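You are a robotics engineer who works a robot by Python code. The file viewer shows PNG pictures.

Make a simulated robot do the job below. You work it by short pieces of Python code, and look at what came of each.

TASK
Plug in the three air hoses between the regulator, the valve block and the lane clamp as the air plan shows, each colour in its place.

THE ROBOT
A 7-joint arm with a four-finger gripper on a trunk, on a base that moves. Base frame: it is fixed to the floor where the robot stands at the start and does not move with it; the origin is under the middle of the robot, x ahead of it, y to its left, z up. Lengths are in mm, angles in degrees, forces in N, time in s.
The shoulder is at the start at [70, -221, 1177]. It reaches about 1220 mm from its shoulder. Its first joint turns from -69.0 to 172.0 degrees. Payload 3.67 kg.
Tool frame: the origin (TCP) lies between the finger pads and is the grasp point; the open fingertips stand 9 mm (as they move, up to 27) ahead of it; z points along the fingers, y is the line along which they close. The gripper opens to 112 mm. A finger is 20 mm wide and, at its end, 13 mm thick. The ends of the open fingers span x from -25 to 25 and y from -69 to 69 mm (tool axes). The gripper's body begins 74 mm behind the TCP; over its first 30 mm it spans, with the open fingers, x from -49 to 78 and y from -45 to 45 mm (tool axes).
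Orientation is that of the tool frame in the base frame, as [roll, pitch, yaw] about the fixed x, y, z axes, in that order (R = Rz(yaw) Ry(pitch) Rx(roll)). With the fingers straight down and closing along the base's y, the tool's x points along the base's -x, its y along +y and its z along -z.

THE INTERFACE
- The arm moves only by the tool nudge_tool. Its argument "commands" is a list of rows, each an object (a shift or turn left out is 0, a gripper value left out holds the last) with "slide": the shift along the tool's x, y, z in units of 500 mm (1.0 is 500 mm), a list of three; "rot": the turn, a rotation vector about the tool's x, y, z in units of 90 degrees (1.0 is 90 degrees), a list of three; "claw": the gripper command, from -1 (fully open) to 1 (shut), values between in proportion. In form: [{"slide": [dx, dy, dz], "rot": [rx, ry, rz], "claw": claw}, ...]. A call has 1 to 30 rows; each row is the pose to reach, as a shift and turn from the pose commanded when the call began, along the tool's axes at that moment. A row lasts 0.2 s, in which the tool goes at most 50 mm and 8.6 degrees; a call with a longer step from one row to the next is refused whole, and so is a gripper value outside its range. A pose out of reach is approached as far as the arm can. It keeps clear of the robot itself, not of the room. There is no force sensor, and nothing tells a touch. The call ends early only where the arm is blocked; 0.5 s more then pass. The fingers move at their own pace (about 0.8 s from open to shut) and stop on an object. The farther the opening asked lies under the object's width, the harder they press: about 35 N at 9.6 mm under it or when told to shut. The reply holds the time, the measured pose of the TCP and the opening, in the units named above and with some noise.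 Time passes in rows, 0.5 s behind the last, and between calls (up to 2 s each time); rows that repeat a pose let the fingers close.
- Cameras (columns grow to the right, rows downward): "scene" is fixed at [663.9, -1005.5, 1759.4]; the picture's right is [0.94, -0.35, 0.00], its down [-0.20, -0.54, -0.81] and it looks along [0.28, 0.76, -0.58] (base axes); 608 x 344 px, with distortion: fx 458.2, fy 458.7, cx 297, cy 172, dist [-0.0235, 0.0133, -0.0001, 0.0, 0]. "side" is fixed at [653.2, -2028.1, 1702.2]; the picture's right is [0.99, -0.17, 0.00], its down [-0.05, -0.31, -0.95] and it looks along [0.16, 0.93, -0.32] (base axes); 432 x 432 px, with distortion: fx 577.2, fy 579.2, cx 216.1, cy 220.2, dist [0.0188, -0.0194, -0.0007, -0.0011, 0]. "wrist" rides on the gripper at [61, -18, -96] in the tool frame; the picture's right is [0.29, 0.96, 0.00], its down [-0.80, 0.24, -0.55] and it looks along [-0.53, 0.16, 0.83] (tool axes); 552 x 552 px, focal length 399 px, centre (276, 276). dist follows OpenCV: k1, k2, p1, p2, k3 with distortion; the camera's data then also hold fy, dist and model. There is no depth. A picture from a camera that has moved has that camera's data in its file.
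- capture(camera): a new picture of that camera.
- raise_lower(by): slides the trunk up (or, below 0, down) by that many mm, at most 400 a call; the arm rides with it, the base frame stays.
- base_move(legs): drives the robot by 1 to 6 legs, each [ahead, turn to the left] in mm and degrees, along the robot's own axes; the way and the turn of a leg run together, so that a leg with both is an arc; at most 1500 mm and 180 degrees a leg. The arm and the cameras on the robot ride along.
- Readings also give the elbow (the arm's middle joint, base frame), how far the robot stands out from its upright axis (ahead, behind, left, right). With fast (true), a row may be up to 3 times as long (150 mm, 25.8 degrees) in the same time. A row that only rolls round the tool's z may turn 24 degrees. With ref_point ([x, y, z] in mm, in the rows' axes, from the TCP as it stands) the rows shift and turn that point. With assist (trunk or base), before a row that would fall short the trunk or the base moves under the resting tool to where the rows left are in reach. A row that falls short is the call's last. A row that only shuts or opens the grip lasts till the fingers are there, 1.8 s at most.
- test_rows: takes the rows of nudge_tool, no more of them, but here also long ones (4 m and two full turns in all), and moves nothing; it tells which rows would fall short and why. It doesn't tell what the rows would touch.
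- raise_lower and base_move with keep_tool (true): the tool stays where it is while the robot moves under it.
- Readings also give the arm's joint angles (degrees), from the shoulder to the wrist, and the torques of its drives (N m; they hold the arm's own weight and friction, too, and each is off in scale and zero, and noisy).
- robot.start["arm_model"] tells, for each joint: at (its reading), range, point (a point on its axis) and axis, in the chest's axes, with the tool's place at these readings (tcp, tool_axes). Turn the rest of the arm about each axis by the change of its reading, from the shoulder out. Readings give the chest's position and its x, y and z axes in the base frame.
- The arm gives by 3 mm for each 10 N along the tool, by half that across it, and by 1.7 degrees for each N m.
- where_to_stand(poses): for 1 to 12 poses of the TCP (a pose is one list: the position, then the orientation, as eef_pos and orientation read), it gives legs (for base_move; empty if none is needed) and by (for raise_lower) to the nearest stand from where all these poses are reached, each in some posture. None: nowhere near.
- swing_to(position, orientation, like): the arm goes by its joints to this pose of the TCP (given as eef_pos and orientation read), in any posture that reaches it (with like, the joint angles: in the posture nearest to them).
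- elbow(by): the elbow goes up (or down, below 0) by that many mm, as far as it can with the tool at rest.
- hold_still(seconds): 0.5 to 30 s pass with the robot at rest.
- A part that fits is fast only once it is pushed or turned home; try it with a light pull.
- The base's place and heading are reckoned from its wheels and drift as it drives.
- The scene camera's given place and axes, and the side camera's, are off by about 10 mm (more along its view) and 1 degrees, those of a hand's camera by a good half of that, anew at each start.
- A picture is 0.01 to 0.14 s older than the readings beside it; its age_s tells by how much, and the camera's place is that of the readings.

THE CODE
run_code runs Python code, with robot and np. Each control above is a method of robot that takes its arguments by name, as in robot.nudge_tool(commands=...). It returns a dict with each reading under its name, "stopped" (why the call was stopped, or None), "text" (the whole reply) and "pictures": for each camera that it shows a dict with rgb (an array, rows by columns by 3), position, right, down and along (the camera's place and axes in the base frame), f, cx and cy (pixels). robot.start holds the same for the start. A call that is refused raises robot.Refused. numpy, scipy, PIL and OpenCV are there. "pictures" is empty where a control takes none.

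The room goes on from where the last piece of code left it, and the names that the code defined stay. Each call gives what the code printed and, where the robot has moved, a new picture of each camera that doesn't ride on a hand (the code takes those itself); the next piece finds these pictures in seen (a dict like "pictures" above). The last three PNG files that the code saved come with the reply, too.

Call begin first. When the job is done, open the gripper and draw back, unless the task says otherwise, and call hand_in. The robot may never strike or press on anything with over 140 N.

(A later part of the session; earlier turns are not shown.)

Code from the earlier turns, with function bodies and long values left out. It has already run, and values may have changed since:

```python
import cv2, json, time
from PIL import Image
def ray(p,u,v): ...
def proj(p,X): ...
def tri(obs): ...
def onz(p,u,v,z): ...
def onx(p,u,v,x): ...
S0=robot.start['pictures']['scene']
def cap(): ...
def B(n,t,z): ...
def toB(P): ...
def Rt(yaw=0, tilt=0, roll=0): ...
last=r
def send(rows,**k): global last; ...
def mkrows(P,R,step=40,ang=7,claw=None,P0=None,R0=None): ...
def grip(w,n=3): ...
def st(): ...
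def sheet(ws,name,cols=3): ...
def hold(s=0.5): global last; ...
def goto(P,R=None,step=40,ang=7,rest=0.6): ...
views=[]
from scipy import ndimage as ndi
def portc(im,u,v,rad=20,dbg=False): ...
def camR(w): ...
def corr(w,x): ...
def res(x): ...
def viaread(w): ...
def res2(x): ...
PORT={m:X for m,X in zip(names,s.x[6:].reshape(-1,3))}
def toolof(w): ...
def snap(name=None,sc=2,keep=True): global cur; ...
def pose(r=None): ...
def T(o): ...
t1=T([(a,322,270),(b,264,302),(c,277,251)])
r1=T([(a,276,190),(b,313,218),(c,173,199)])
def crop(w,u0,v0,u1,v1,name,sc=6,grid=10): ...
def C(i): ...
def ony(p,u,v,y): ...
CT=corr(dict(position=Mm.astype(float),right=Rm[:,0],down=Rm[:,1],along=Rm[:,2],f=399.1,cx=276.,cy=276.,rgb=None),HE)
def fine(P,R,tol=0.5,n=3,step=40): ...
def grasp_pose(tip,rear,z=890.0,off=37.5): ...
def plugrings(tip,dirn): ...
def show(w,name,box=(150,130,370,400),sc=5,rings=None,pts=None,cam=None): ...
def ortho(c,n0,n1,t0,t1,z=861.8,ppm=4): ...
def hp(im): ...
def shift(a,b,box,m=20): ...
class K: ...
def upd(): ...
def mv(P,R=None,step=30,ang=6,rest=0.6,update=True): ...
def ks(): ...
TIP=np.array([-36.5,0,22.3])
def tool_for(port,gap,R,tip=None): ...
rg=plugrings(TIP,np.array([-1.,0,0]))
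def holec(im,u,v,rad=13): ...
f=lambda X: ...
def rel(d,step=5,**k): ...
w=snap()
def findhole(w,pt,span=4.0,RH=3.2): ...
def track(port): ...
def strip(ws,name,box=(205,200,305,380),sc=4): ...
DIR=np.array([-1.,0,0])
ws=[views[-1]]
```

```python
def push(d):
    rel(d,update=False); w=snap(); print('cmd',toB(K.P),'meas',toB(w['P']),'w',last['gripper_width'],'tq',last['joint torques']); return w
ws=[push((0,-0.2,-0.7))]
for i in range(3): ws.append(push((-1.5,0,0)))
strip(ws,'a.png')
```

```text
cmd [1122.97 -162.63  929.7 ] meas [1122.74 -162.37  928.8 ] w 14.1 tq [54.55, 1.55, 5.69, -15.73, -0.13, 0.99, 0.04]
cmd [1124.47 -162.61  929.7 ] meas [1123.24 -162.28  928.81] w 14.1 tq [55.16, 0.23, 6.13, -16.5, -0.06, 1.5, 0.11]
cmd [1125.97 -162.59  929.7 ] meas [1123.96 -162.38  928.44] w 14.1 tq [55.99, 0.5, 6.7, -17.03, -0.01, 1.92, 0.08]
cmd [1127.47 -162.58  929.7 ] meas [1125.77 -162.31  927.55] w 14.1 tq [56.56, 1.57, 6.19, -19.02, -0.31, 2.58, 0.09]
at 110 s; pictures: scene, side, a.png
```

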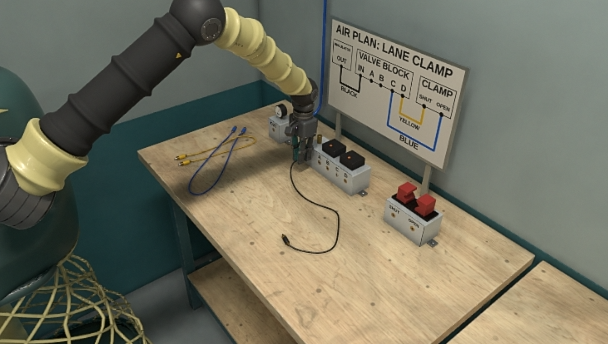

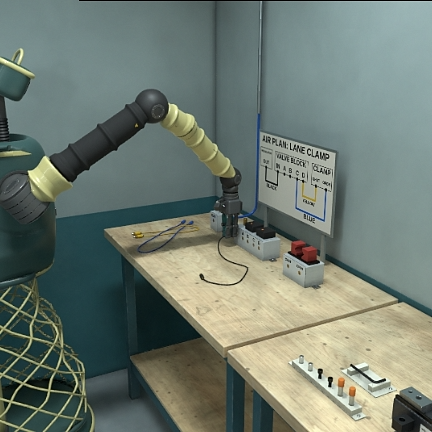

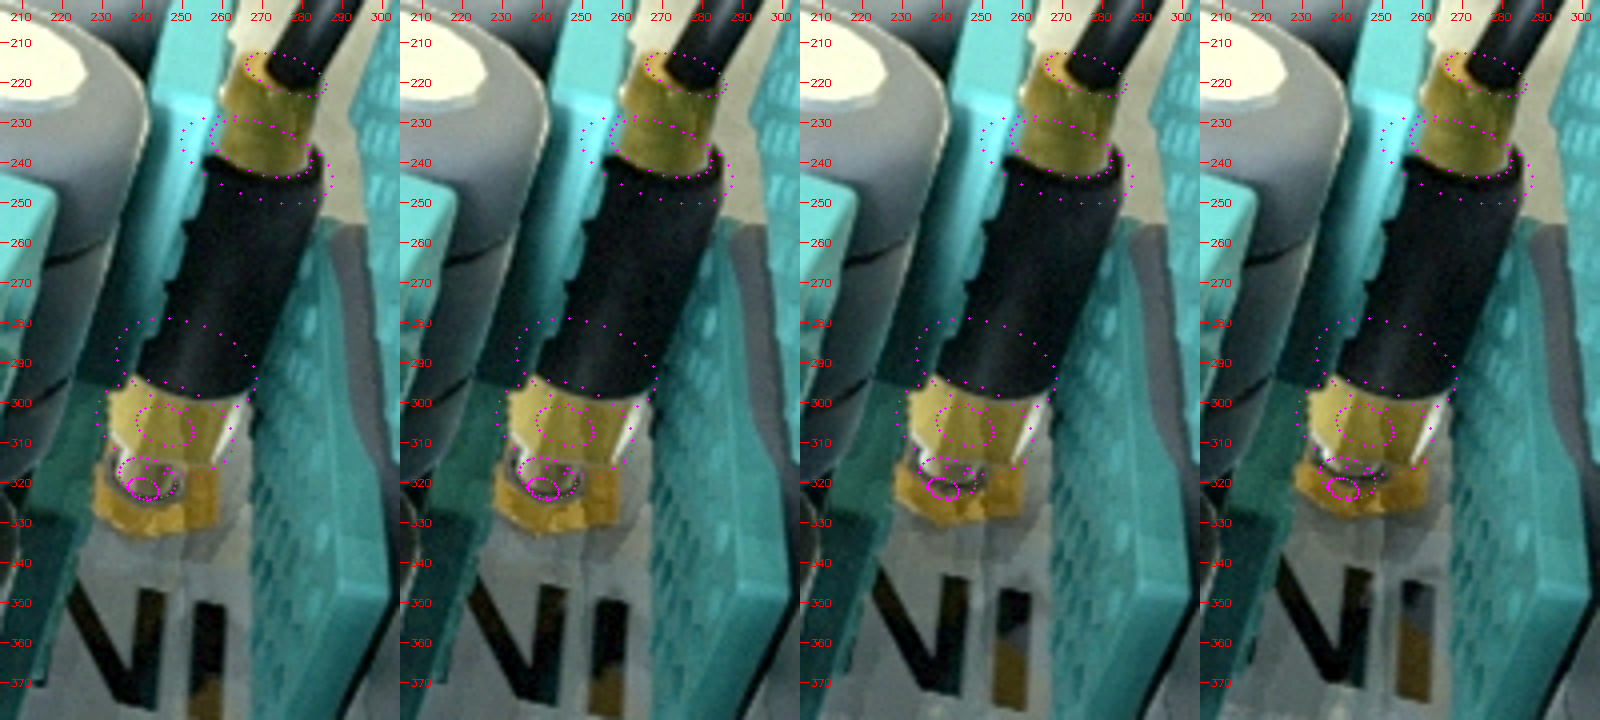

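```python
ws=[]
for i in range(4):
    ws.append(push((-1.5,0,0)))
    if last['joint torques'][5]>6: break
strip(ws,'a.png')
```

```text
cmd [1128.97 -162.56  929.7 ] meas [1126.72 -161.95  929.02] w 14.1 tq [57.6, 1.94, 5.94, -20.78, -0.45, 3.14, 0.11]
cmd [1130.47 -162.54  929.7 ] meas [1127.25 -162.03  929.  ] w 14.1 tq [56.76, 2.24, 5.06, -20.79, -0.71, 3.36, 0.14]
cmd [1131.97 -162.52  929.7 ] meas [1128.28 -162.07  928.49] w 14.1 tq [56.94, 2.39, 5.08, -19.98, -0.61, 2.7, 0.12]
cmd [1133.47 -162.5   929.7 ] meas [1130.23 -161.89  928.33] w 14.1 tq [58.45, 1.69, 5.85, -20.37, -0.47, 3.17, 0.09]
at 114 s; pictures: scene, side, a.png
```

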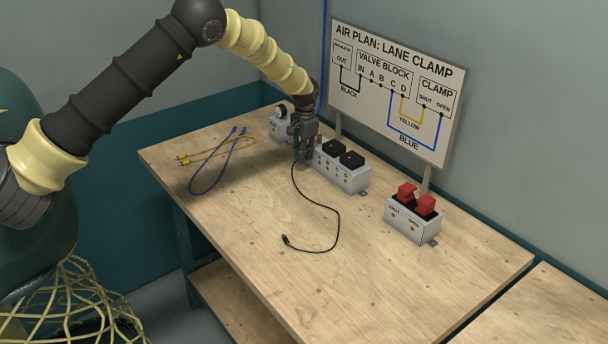

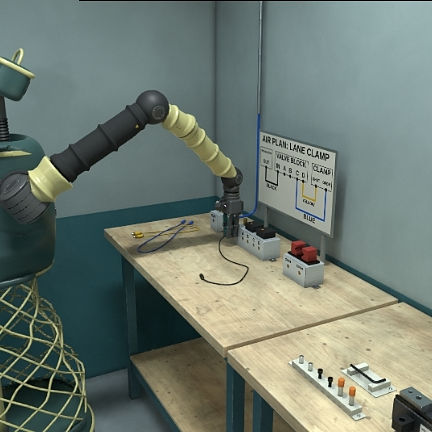

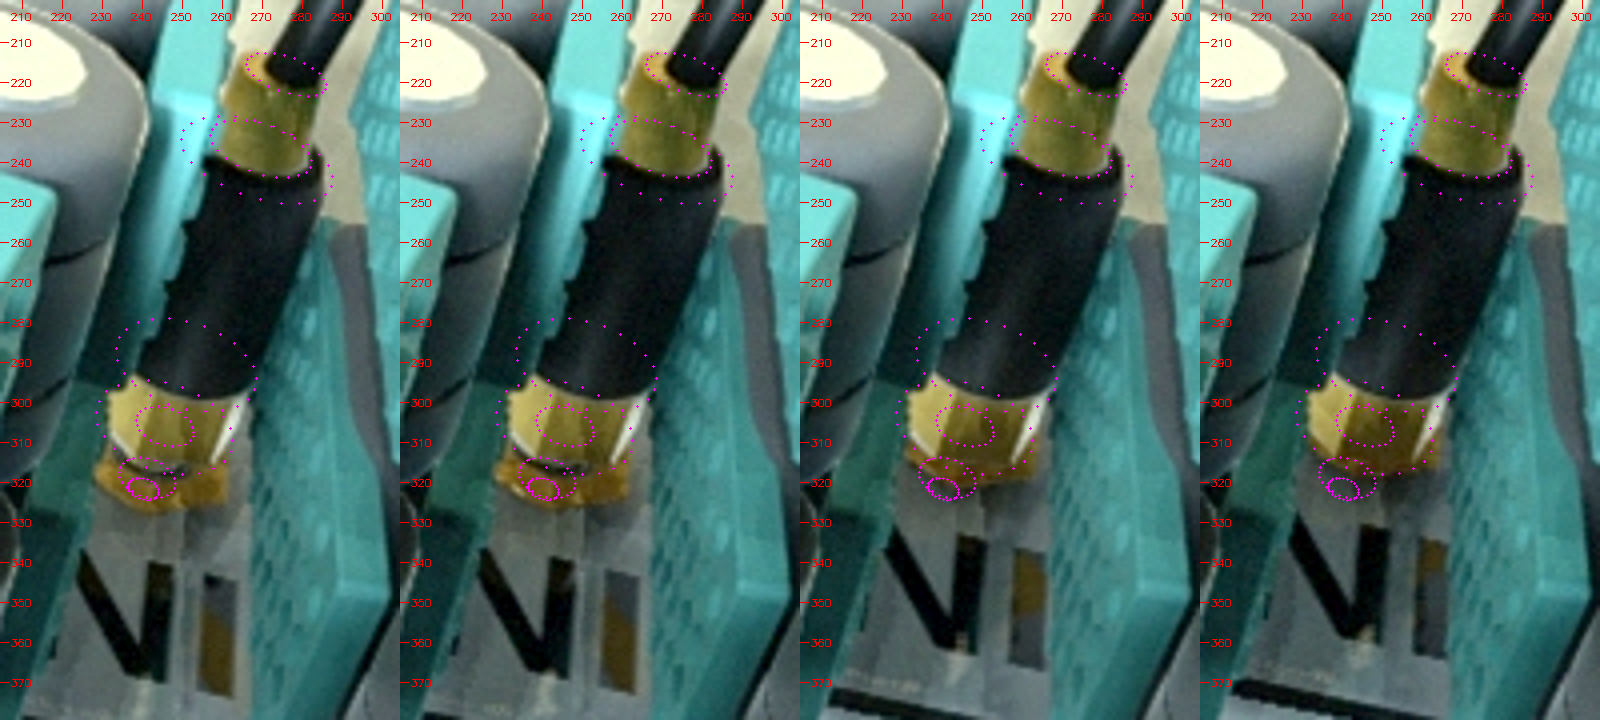

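```python
ws=[]
for i in range(4):
    ws.append(push((-1.2,0,0)))
    if last['joint torques'][5]>5.0: break
strip(ws,'a.png')
```

```text
cmd [1134.67 -162.48  929.7 ] meas [1130.32 -161.92  928.39] w 14.1 tq [57.31, 1.35, 5.8, -21.84, -0.54, 3.99, 0.1]
cmd [1135.87 -162.47  929.7 ] meas [1131.   -161.12  929.12] w 14.1 tq [57.57, 2.41, 5.43, -23.18, -0.83, 4.55, 0.07]
cmd [1137.07 -162.45  929.7 ] meas [1131.2  -161.83  928.32] w 14.1 tq [58.62, 2.41, 5.19, -25.61, -0.95, 5.59, 0.11]
at 117 s; pictures: scene, side, a.png
```

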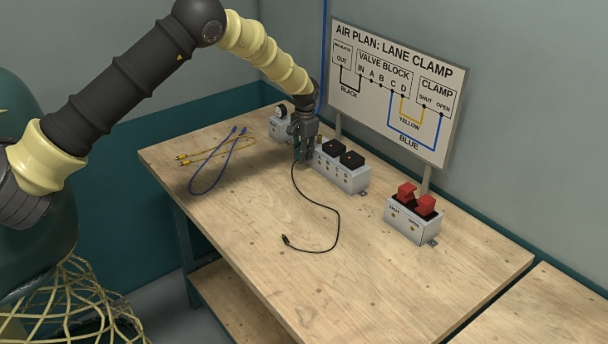

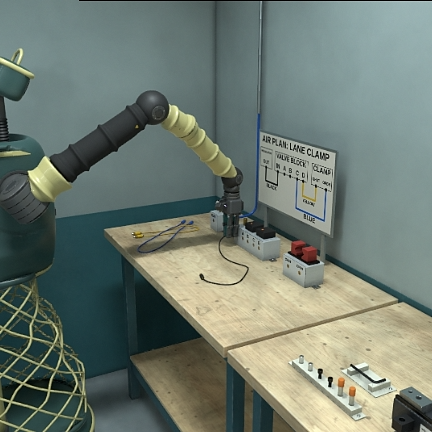

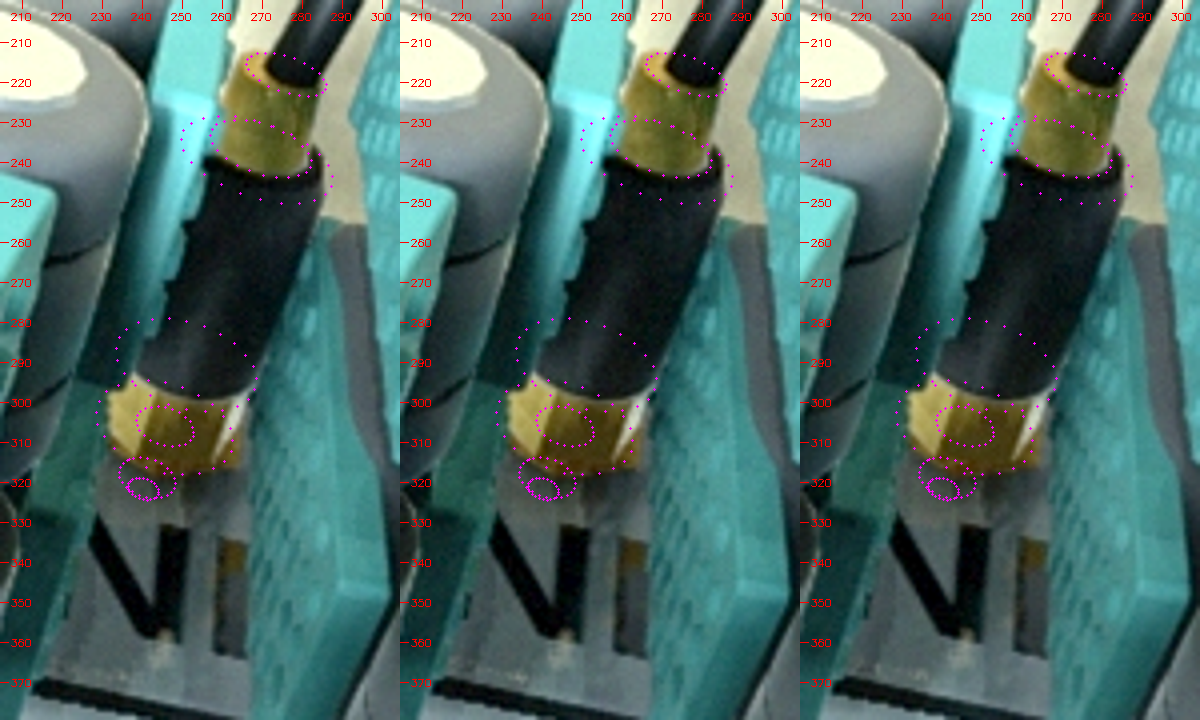

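```python
ws=[push((7,0,0.5))]
for i in range(2): ws.append(push((1.3,0,0)))
strip(ws,'a.png')
```

```text
cmd [1130.07 -162.54  929.2 ] meas [1130.66 -161.79  927.75] w 14.1 tq [55.33, 1.99, 4.96, -16.91, -0.23, 1.49, 0.0]
cmd [1128.77 -162.56  929.2 ] meas [1129.57 -162.49  929.2 ] w 14.1 tq [53.27, 1.28, 5.03, -13.31, 0.05, -0.2, 0.15]
cmd [1127.47 -162.57  929.2 ] meas [1129.57 -162.55  929.12] w 14.1 tq [53.45, 1.77, 5.17, -11.35, 0.14, -1.3, 0.13]
at 121 s; pictures: scene, side, a.png
```

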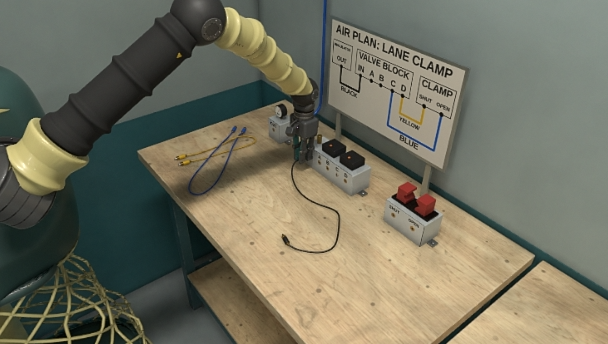

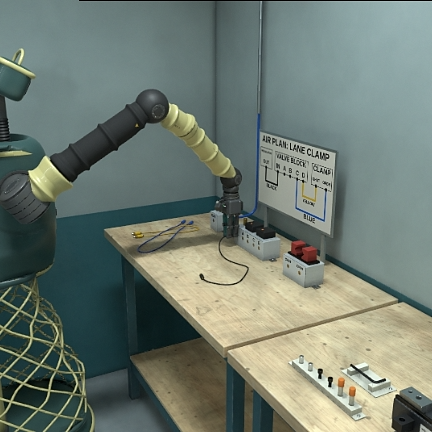

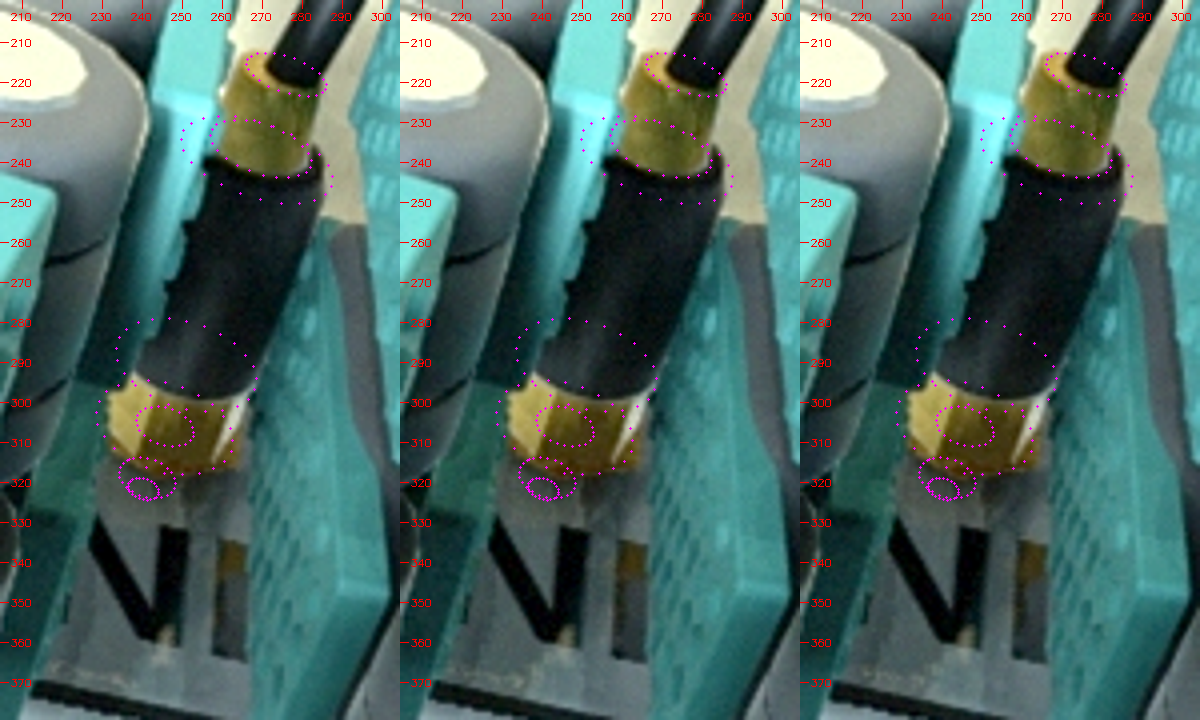

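```python
push((-5,0,0)); push((3,0,0))
grip(28,4); hold()
mv(K.P+B(-3,0,60),step=15); ks()
mv(B(1060,-150,1000),Rt(0,0)); grip(112,5); hold(); upd()
vo=[]
for (n,t,z,yaw,tilt) in [(1060,-150,990,0,0),(1040,-30,990,20,10),(1050,40,950,0,15),(1060,70,960,-20,0),(1070,30,935,0,0)]:
    mv(B(n,t,z),Rt(yaw,tilt)); ks(); vo.append(snap())
sheet(vo,'a.png')
```

```text
cmd [1132.47 -162.51  929.2 ] meas [1129.69 -161.96  928.42] w 14.1 tq [56.78, 2.09, 4.67, -17.8, -0.44, 1.99, 0.2]
cmd [1129.47 -162.55  929.2 ] meas [1129.91 -162.25  927.43] w 14.1 tq [53.81, 2.83, 4.54, -14.82, -0.27, 0.28, 0.14]
K [1126.01 -162.64  989.29] yaw 0.8 pitch 0.2 inn [-0.99 -0.19  0.18] [ 0.14 -0.3  -0.18] w 27.8 tq [50.39, 0.02, 6.42, -13.75, 0.23, 0.43, 0.06]
K [1059.96 -149.97  990.16] yaw -0.0 pitch -0.1 inn [-0.17  0.1   0.64] [0.13 0.29 0.18] w 111.6 tq [46.43, 1.46, 6.0, -12.72, 0.26, 0.44, 0.07]
K [1039.37  -28.91  989.51] yaw 19.9 pitch 10.1 inn [-1.02  1.76 -0.79] [-0.01 -0.12  0.08] w 111.6 tq [43.97, 6.12, 6.46, -12.41, 0.24, 0.69, 0.02]
K [1049.83   39.52  950.65] yaw 0.0 pitch 15.0 inn [-0.28 -0.79  1.07] [ 0.15  0.04 -0.03] w 111.6 tq [43.76, 13.71, 1.65, -12.07, 0.11, 0.84, -0.01]
K [1060.46   70.12  960.15] yaw -19.9 pitch -0.0 inn [0.74 0.2  0.25] [-0.06  0.07 -0.1 ] w 111.6 tq [47.39, 12.73, 2.95, -13.39, 0.21, 0.49, 0.07]
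K [1070.38   29.92  935.36] yaw -0.1 pitch -0.1 inn [ 0.66 -0.14  0.64] [-0.02  0.16  0.21] w 111.6 tq [49.43, 9.09, 4.41, -12.97, 0.3, 0.39, 0.08]
at 139 s; pictures: scene, side, a.png
```

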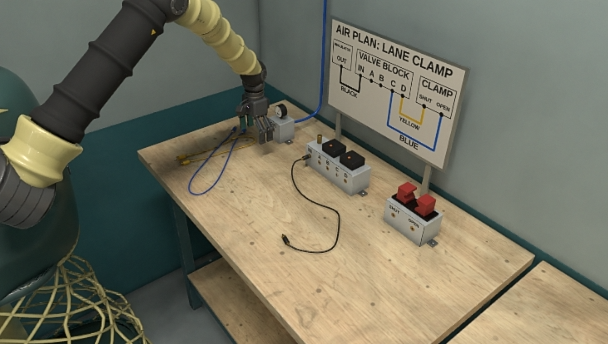

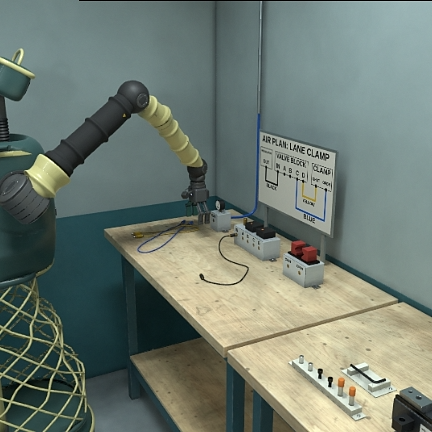

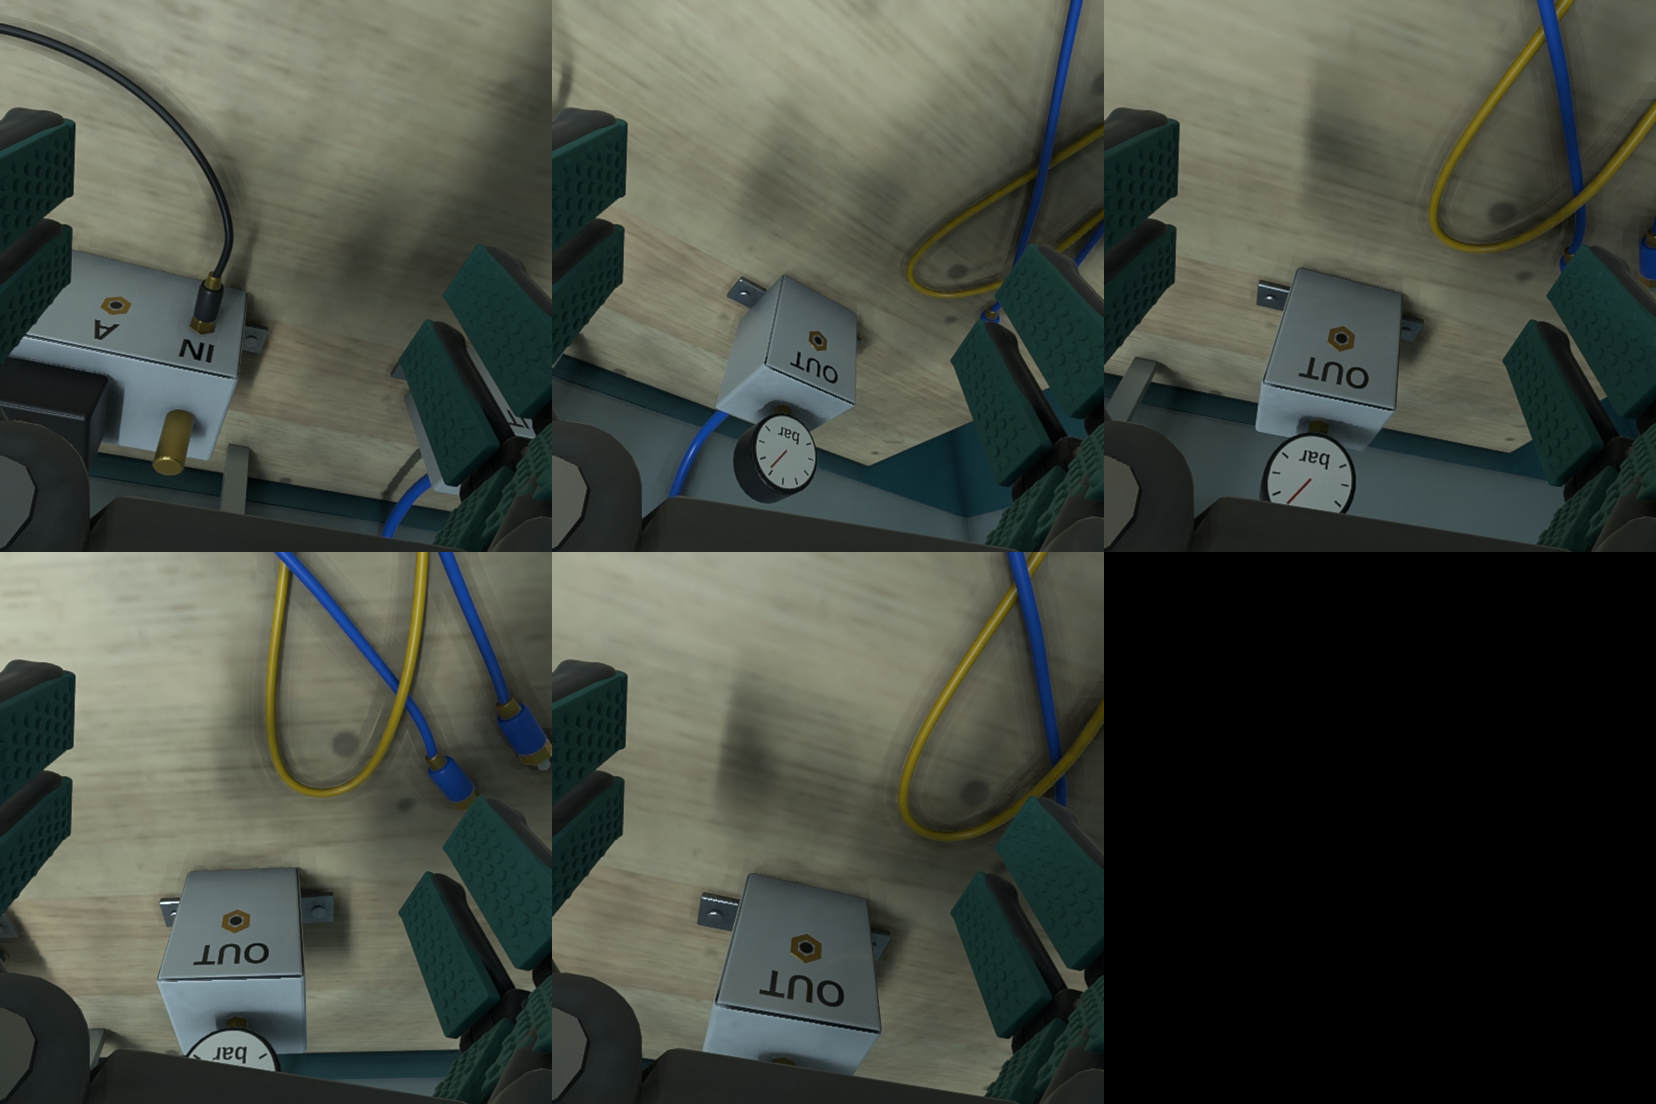

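```python
oo=[(vo[i]['c'],*portc(vo[i]['rgb'],u,v,19)[0]) for i,u,v in [(1,266,341),(2,237,338),(3,236,369),(4,254,396)]]
PORT['OUT']=T(oo)
g=T([(vo[1]['c'],234,451),(vo[2]['c'],206,479.5)])
for u,v in [(230,492),(264,455),(233,414)]:
    o,d=ray(vo[1]['c'],u,v); o,d=toB(o),toB(d); print(o+d*(toB(g)[0]-o[0])/d[0])
a1=T([(vo[1]['c'],213,364),(vo[2]['c'],158,383),(vo[3]['c'],158,428),(vo[4]['c'],164,450)])
a2=T([(vo[1]['c'],303,405),(vo[2]['c'],292,408),(vo[3]['c'],303,424),(vo[4]['c'],329,480)])
S=robot.capture(camera='scene')['pictures']['scene']
print(toB(onz(S,285,237,868)),toB(onz(S,292,247,868)),toB(onz(S0,289,247,868)),toB(t1),toB(r1))
mv(B(1000,0,1000),Rt(0)); mv(B(890,-420,960),Rt(80)); w=snap('a.png')
```

```text
[1154.09   47.27  907.29] [0.49 0.39 0.24 0.33]
[1176.8    47.15  974.27] [0.39 0.39]
[1176.8    48.21  996.52]
[1176.8    68.52  970.79]
[1176.8    43.08  953.23]
[1155.94   13.71  940.28] [0.15 0.79 0.26 0.69]
[1155.44   81.48  940.25] [1.01 0.98 0.34 0.29]
[ 888.68 -374.53  868.  ] [ 881.54 -417.89  868.  ] [ 874.95 -413.05  868.  ] [ 879.27 -410.07  869.08] [ 870.21 -454.1   869.43]
at 145 s; pictures: scene, side, a.png
```

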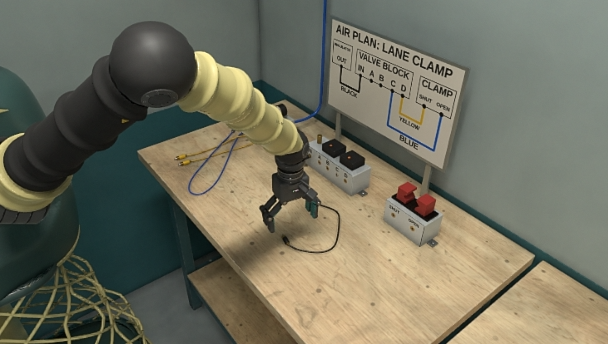

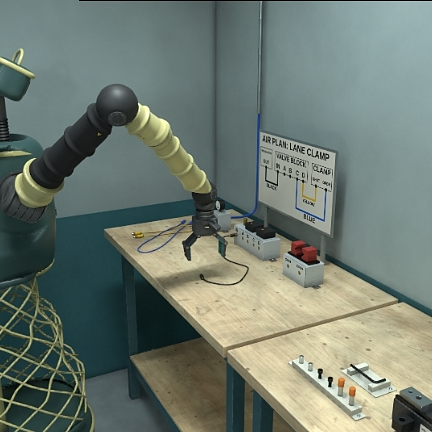

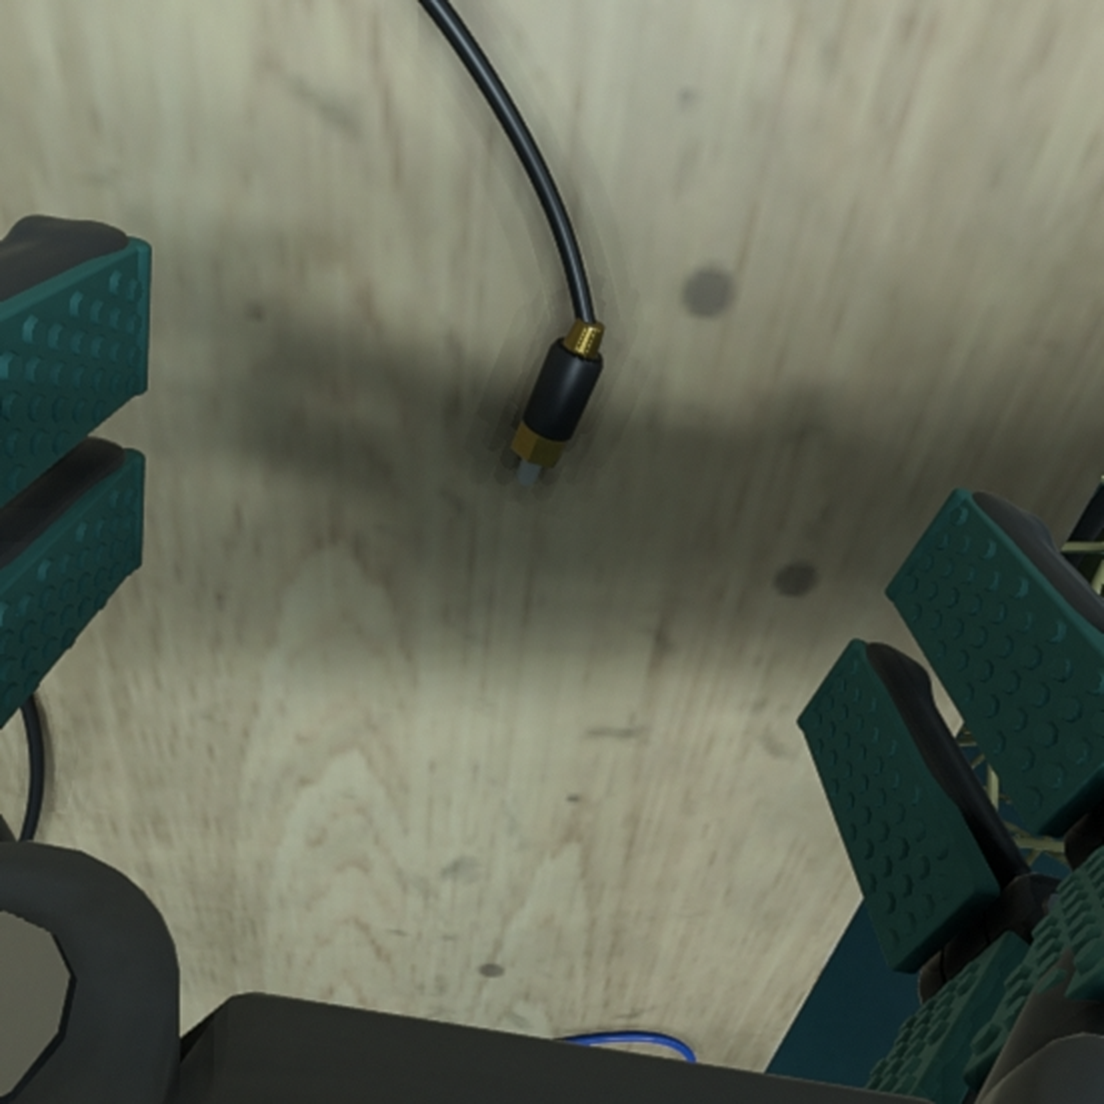

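```python
mv(B(850,-200,980),Rt(0)); mv(B(790,-40,960),Rt(-50)); ks(); print(last['joint angles']); w=snap('a.png')
def hosepts(w,col,z=864.2):
    im=w['rgb'].astype(int); R_,G_,B_=im[...,0],im[...,1],im[...,2]
    m=(B_>R_+35)&(B_>G_+20) if col=='b' else (R_>B_*1.9+10)&(G_>B_*1.6+8)
    vv,uu=np.nonzero(m)
    return np.array([toB(onz(w['c'],u,v,z)) for u,v in zip(uu[::3],vv[::3])])
pts=hosepts(w,'b'); ax=np.array([np.cos(np.radians(40)),np.sin(np.radians(40)),0]); s_=pts@ax
print(pts[s_<s_.min()+4].mean(0), s_.min())
Image.fromarray(ortho(w['c'],700,950,-150,120,z=864.2,ppm=3)).save('b.png')
print(robot.test_rows(commands=mkrows(B(1020,170,1380),Rt(-50),step=60,P0=K.P,R0=K.R))['text'])
```

```text
K [788.97 -42.09 959.02] yaw -50.3 pitch -0.1 inn [-1.2  -2.44 -1.14] [-0.03  0.14  0.32] w 111.6 tq [30.3, 12.85, 0.41, -7.9, 0.25, 0.46, -0.04]
[154.0, -13.4, 17.1, 130.2, 11.3, -21.4, 61.1]
[774.42 -71.22 864.2 ] 545.1289383968169
every row is in reach
at 152 s; pictures: scene, side, a.png, b.png
```

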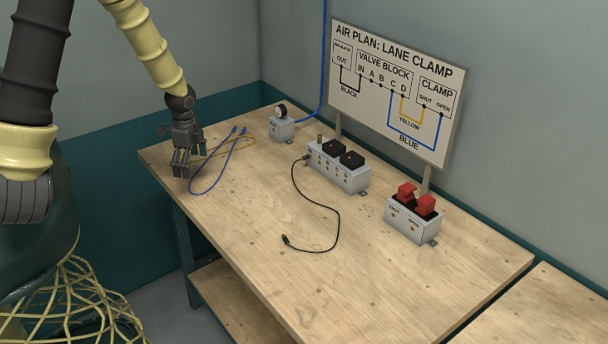

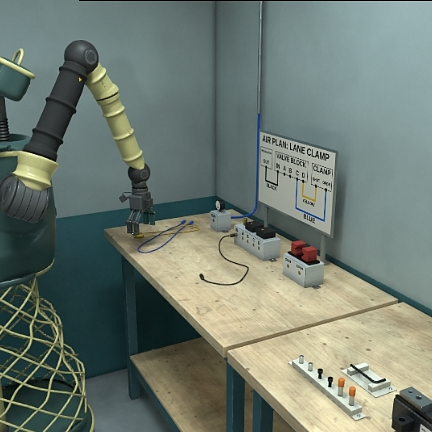

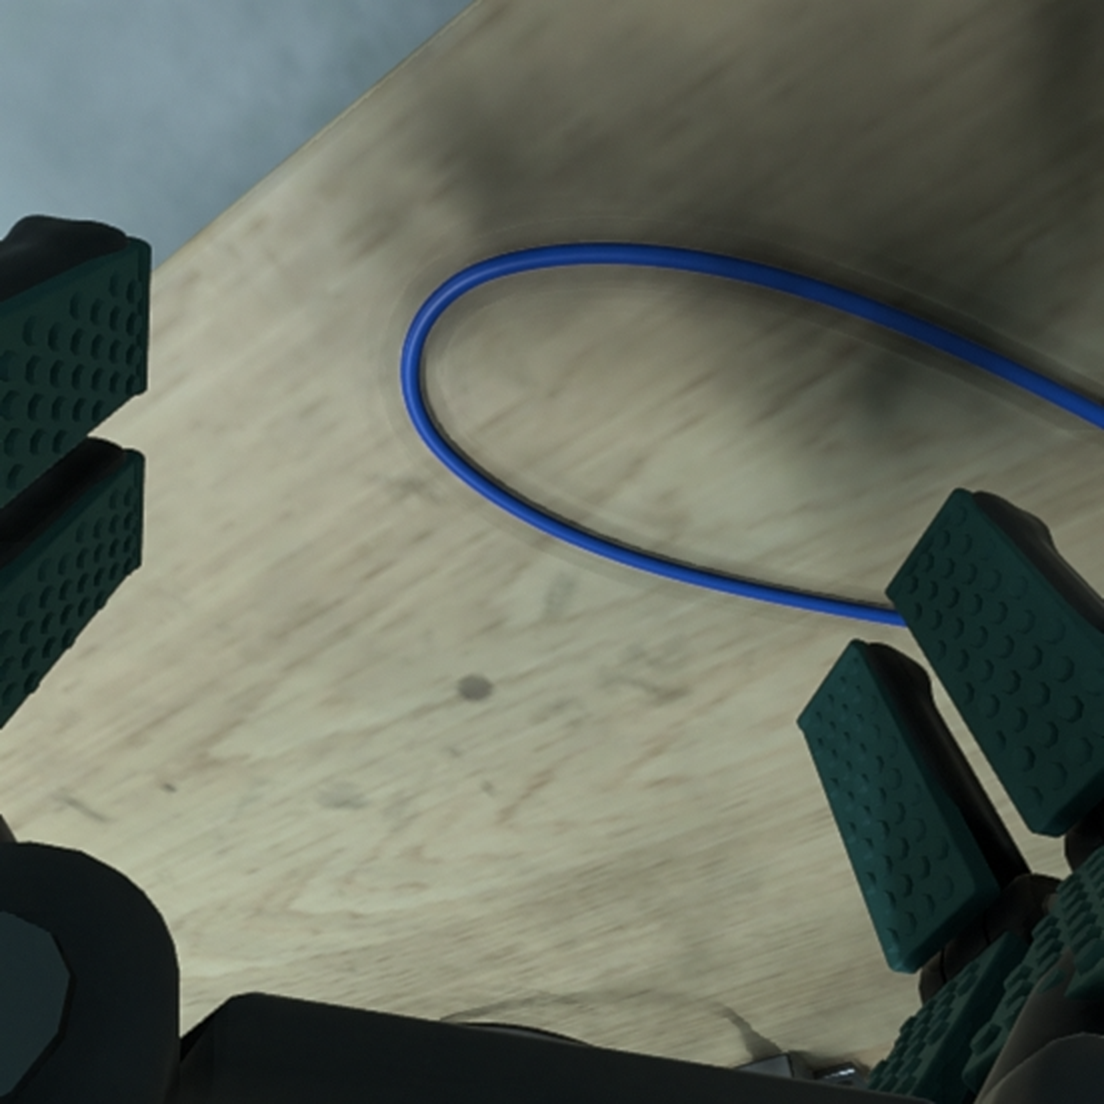

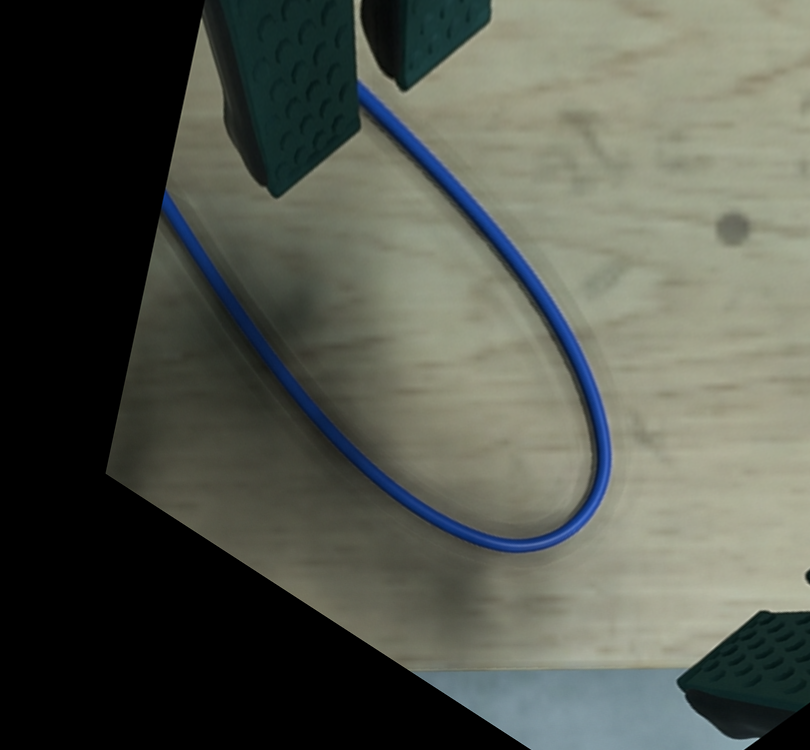

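```python
grip(40,4); hold()
ap=np.array([774.0,-71.5,0])+ax*9
mv(B(ap[0],ap[1],905),Rt(-50),step=15); ks()
mv(B(ap[0],ap[1],893),Rt(-50),step=10); ks(); w0=snap()
mv(B(ap[0],ap[1],889),Rt(-50),step=5); ks()
grip(25,2); grip(14,2); grip(0,4); hold(); w=snap(); print(last['gripper_width'],last['joint torques'])
mv(K.P+B(5,4,40),step=10); ks(); w2=snap()
sheet([w0,w,w2],'a.png')
```

```text
K [781.03 -66.35 905.1 ] yaw -49.9 pitch -0.1 inn [ 0.26 -1.25  0.2 ] [ 0.04  0.26 -0.13] w 40.0 tq [33.44, 10.57, 1.38, -6.35, 0.26, 0.42, 0.13]
K [780.92 -65.73 892.82] yaw -49.9 pitch -0.1 inn [ 0.08 -0.04 -0.51] [ 0.07  0.36 -0.28] w 40.0 tq [33.29, 11.08, 1.2, -5.98, 0.3, 0.37, 0.1]
K [780.78 -65.37 889.16] yaw -49.9 pitch 0.1 inn [-0.41  1.24  0.56] [-0.1  -0.21 -0.37] w 40.0 tq [33.54, 11.08, 1.42, -5.88, 0.26, 0.46, 0.08]
3.5 [33.6, 10.83, 0.97, -5.58, 0.2, 0.38, 0.06]
K [786.4  -61.13 929.18] yaw -50.0 pitch 0.1 inn [2.25 0.85 0.09] [-0.08 -0.14  0.41] w 3.5 tq [31.41, 11.06, 1.31, -7.45, 0.22, 0.43, 0.05]
at 164 s; pictures: scene, side, a.png
```

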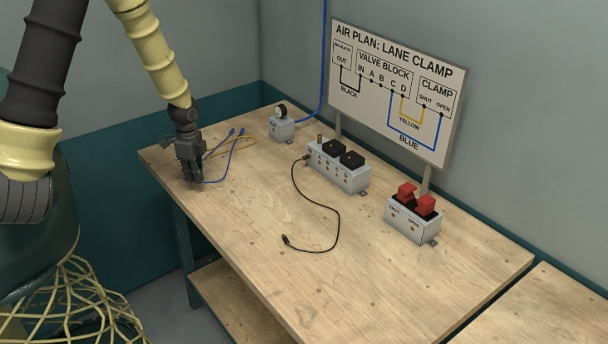

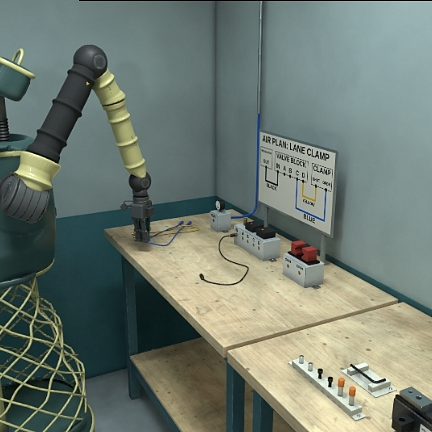

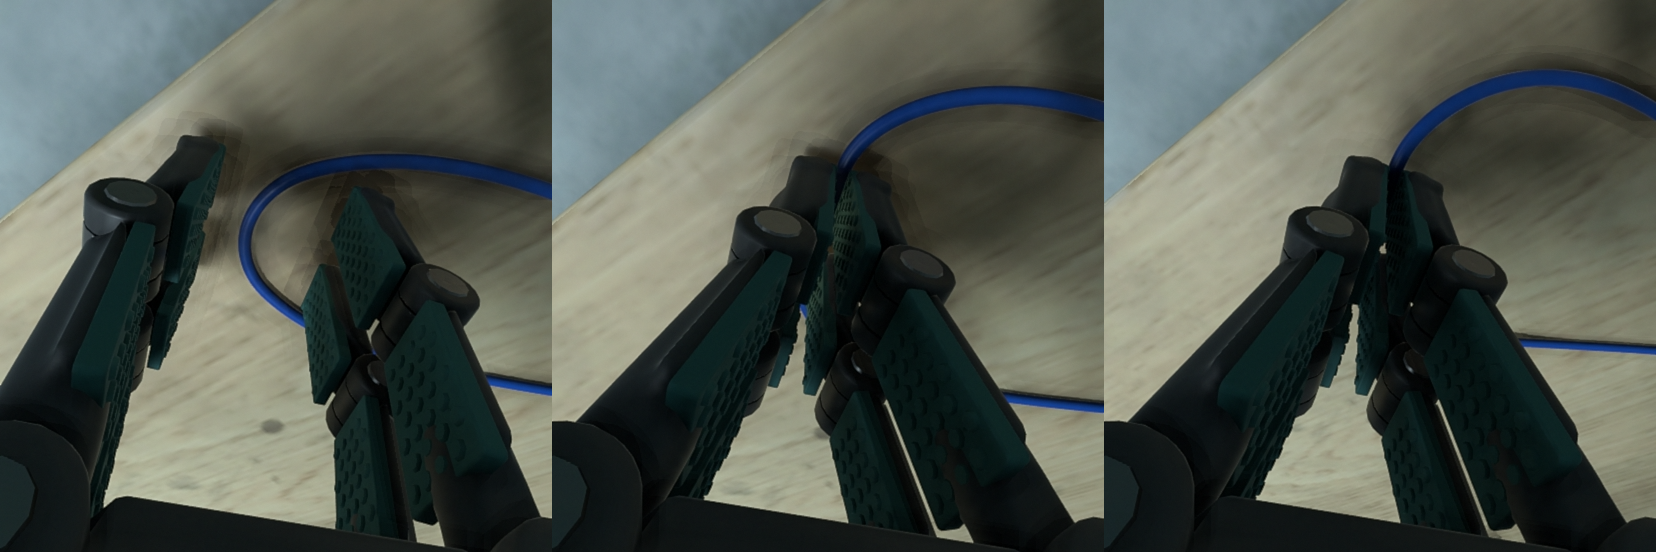

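```python
def sc(cam='scene',box=(140,0,340,220),s_=3):
    p=robot.capture(camera=cam)['pictures'][cam]; return crop(p,*box,None,s_,grid=20)
ims=[]
for n,t,z in [(820,-30,1060),(890,30,1170),(945,75,1240)]:
    mv(B(n,t,z),step=15); print(last['gripper_width']); ims.append(sc())
Image.fromarray(np.hstack(ims)).save('a.png')
Image.fromarray(sc('side',(110,100,260,270),6)).save('b.png')
```

```text
3.5
3.5
3.5
at 174 s; pictures: scene, side, a.png, b.png
```

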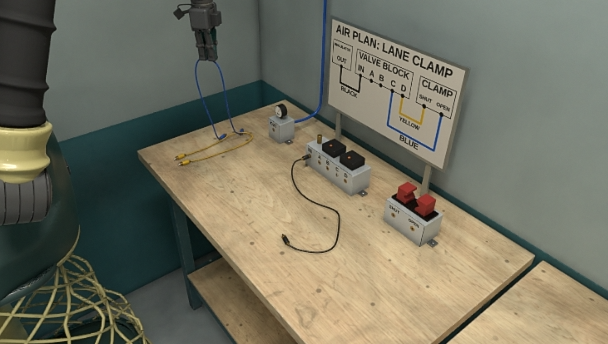

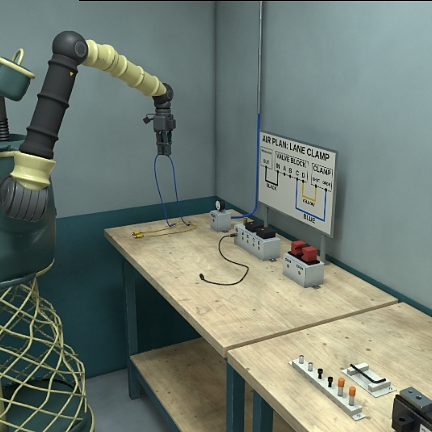

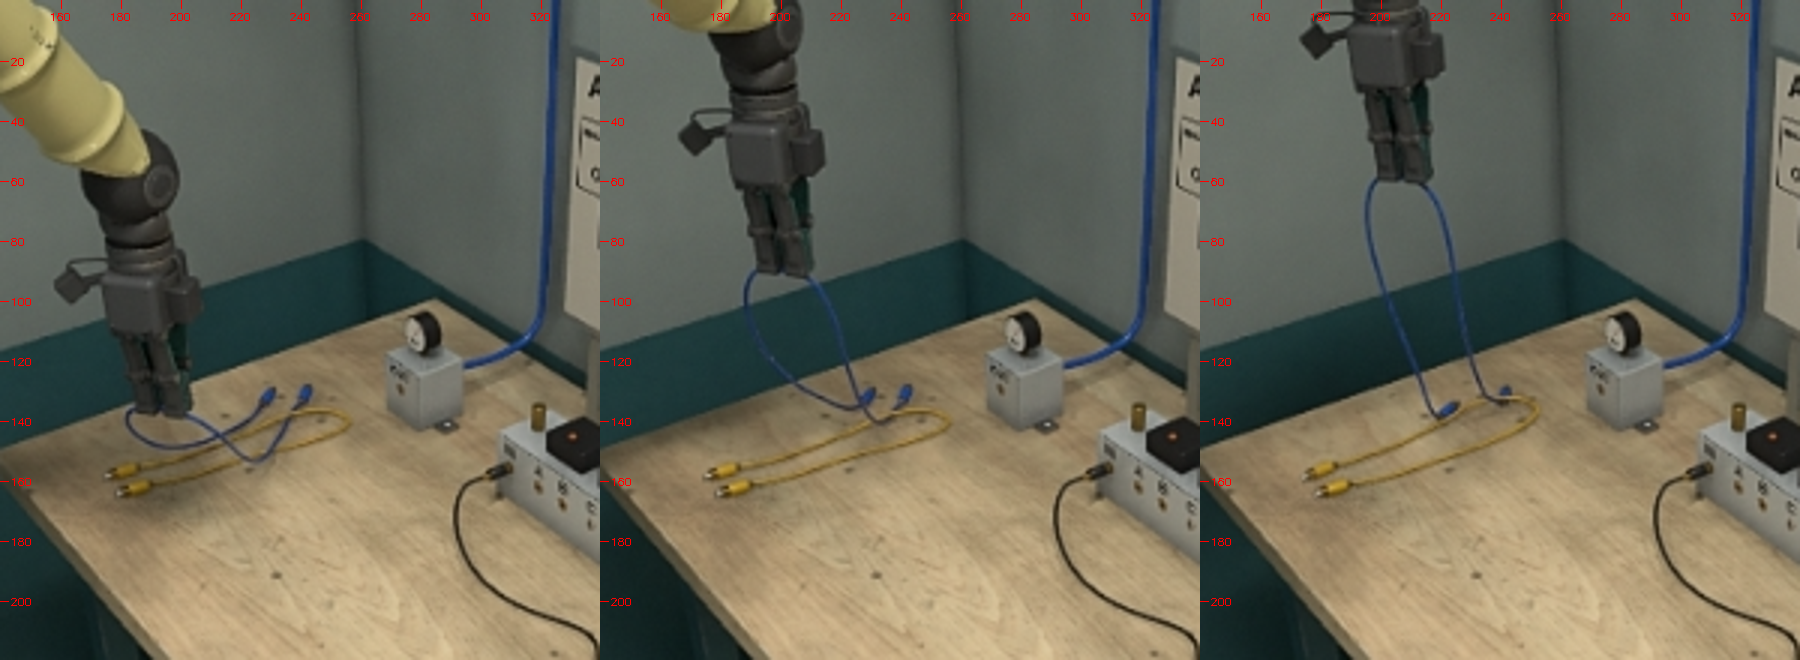

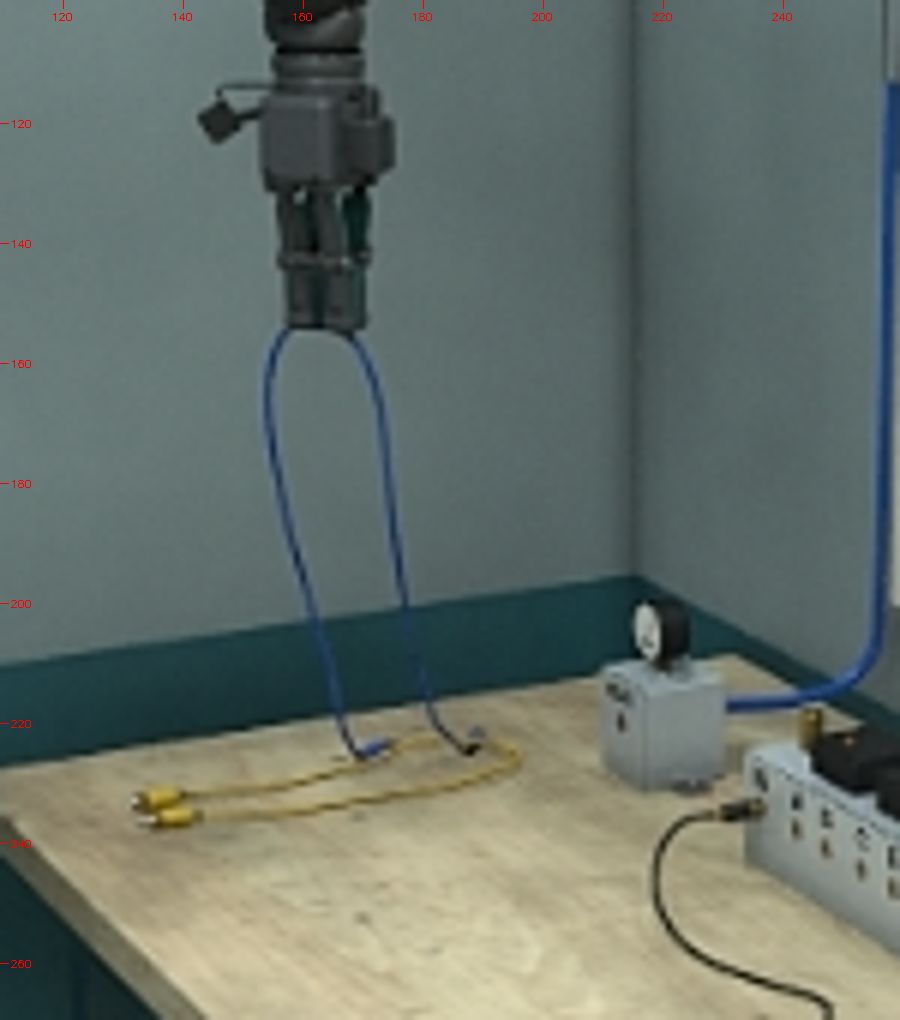

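```python
ims=[]
for n,t,z in [(960,90,1275),(970,100,1310),(975,105,1350)]:
    mv(B(n,t,z),step=7); print(last['gripper_width']); ims.append(sc('scene',(160,40,310,190),4))
Image.fromarray(np.hstack(ims)).save('a.png')
Image.fromarray(sc('side',(110,100,260,270),6)).save('b.png')
```

```text
3.5
3.5
3.5
at 186 s; pictures: scene, side, a.png, b.png
```

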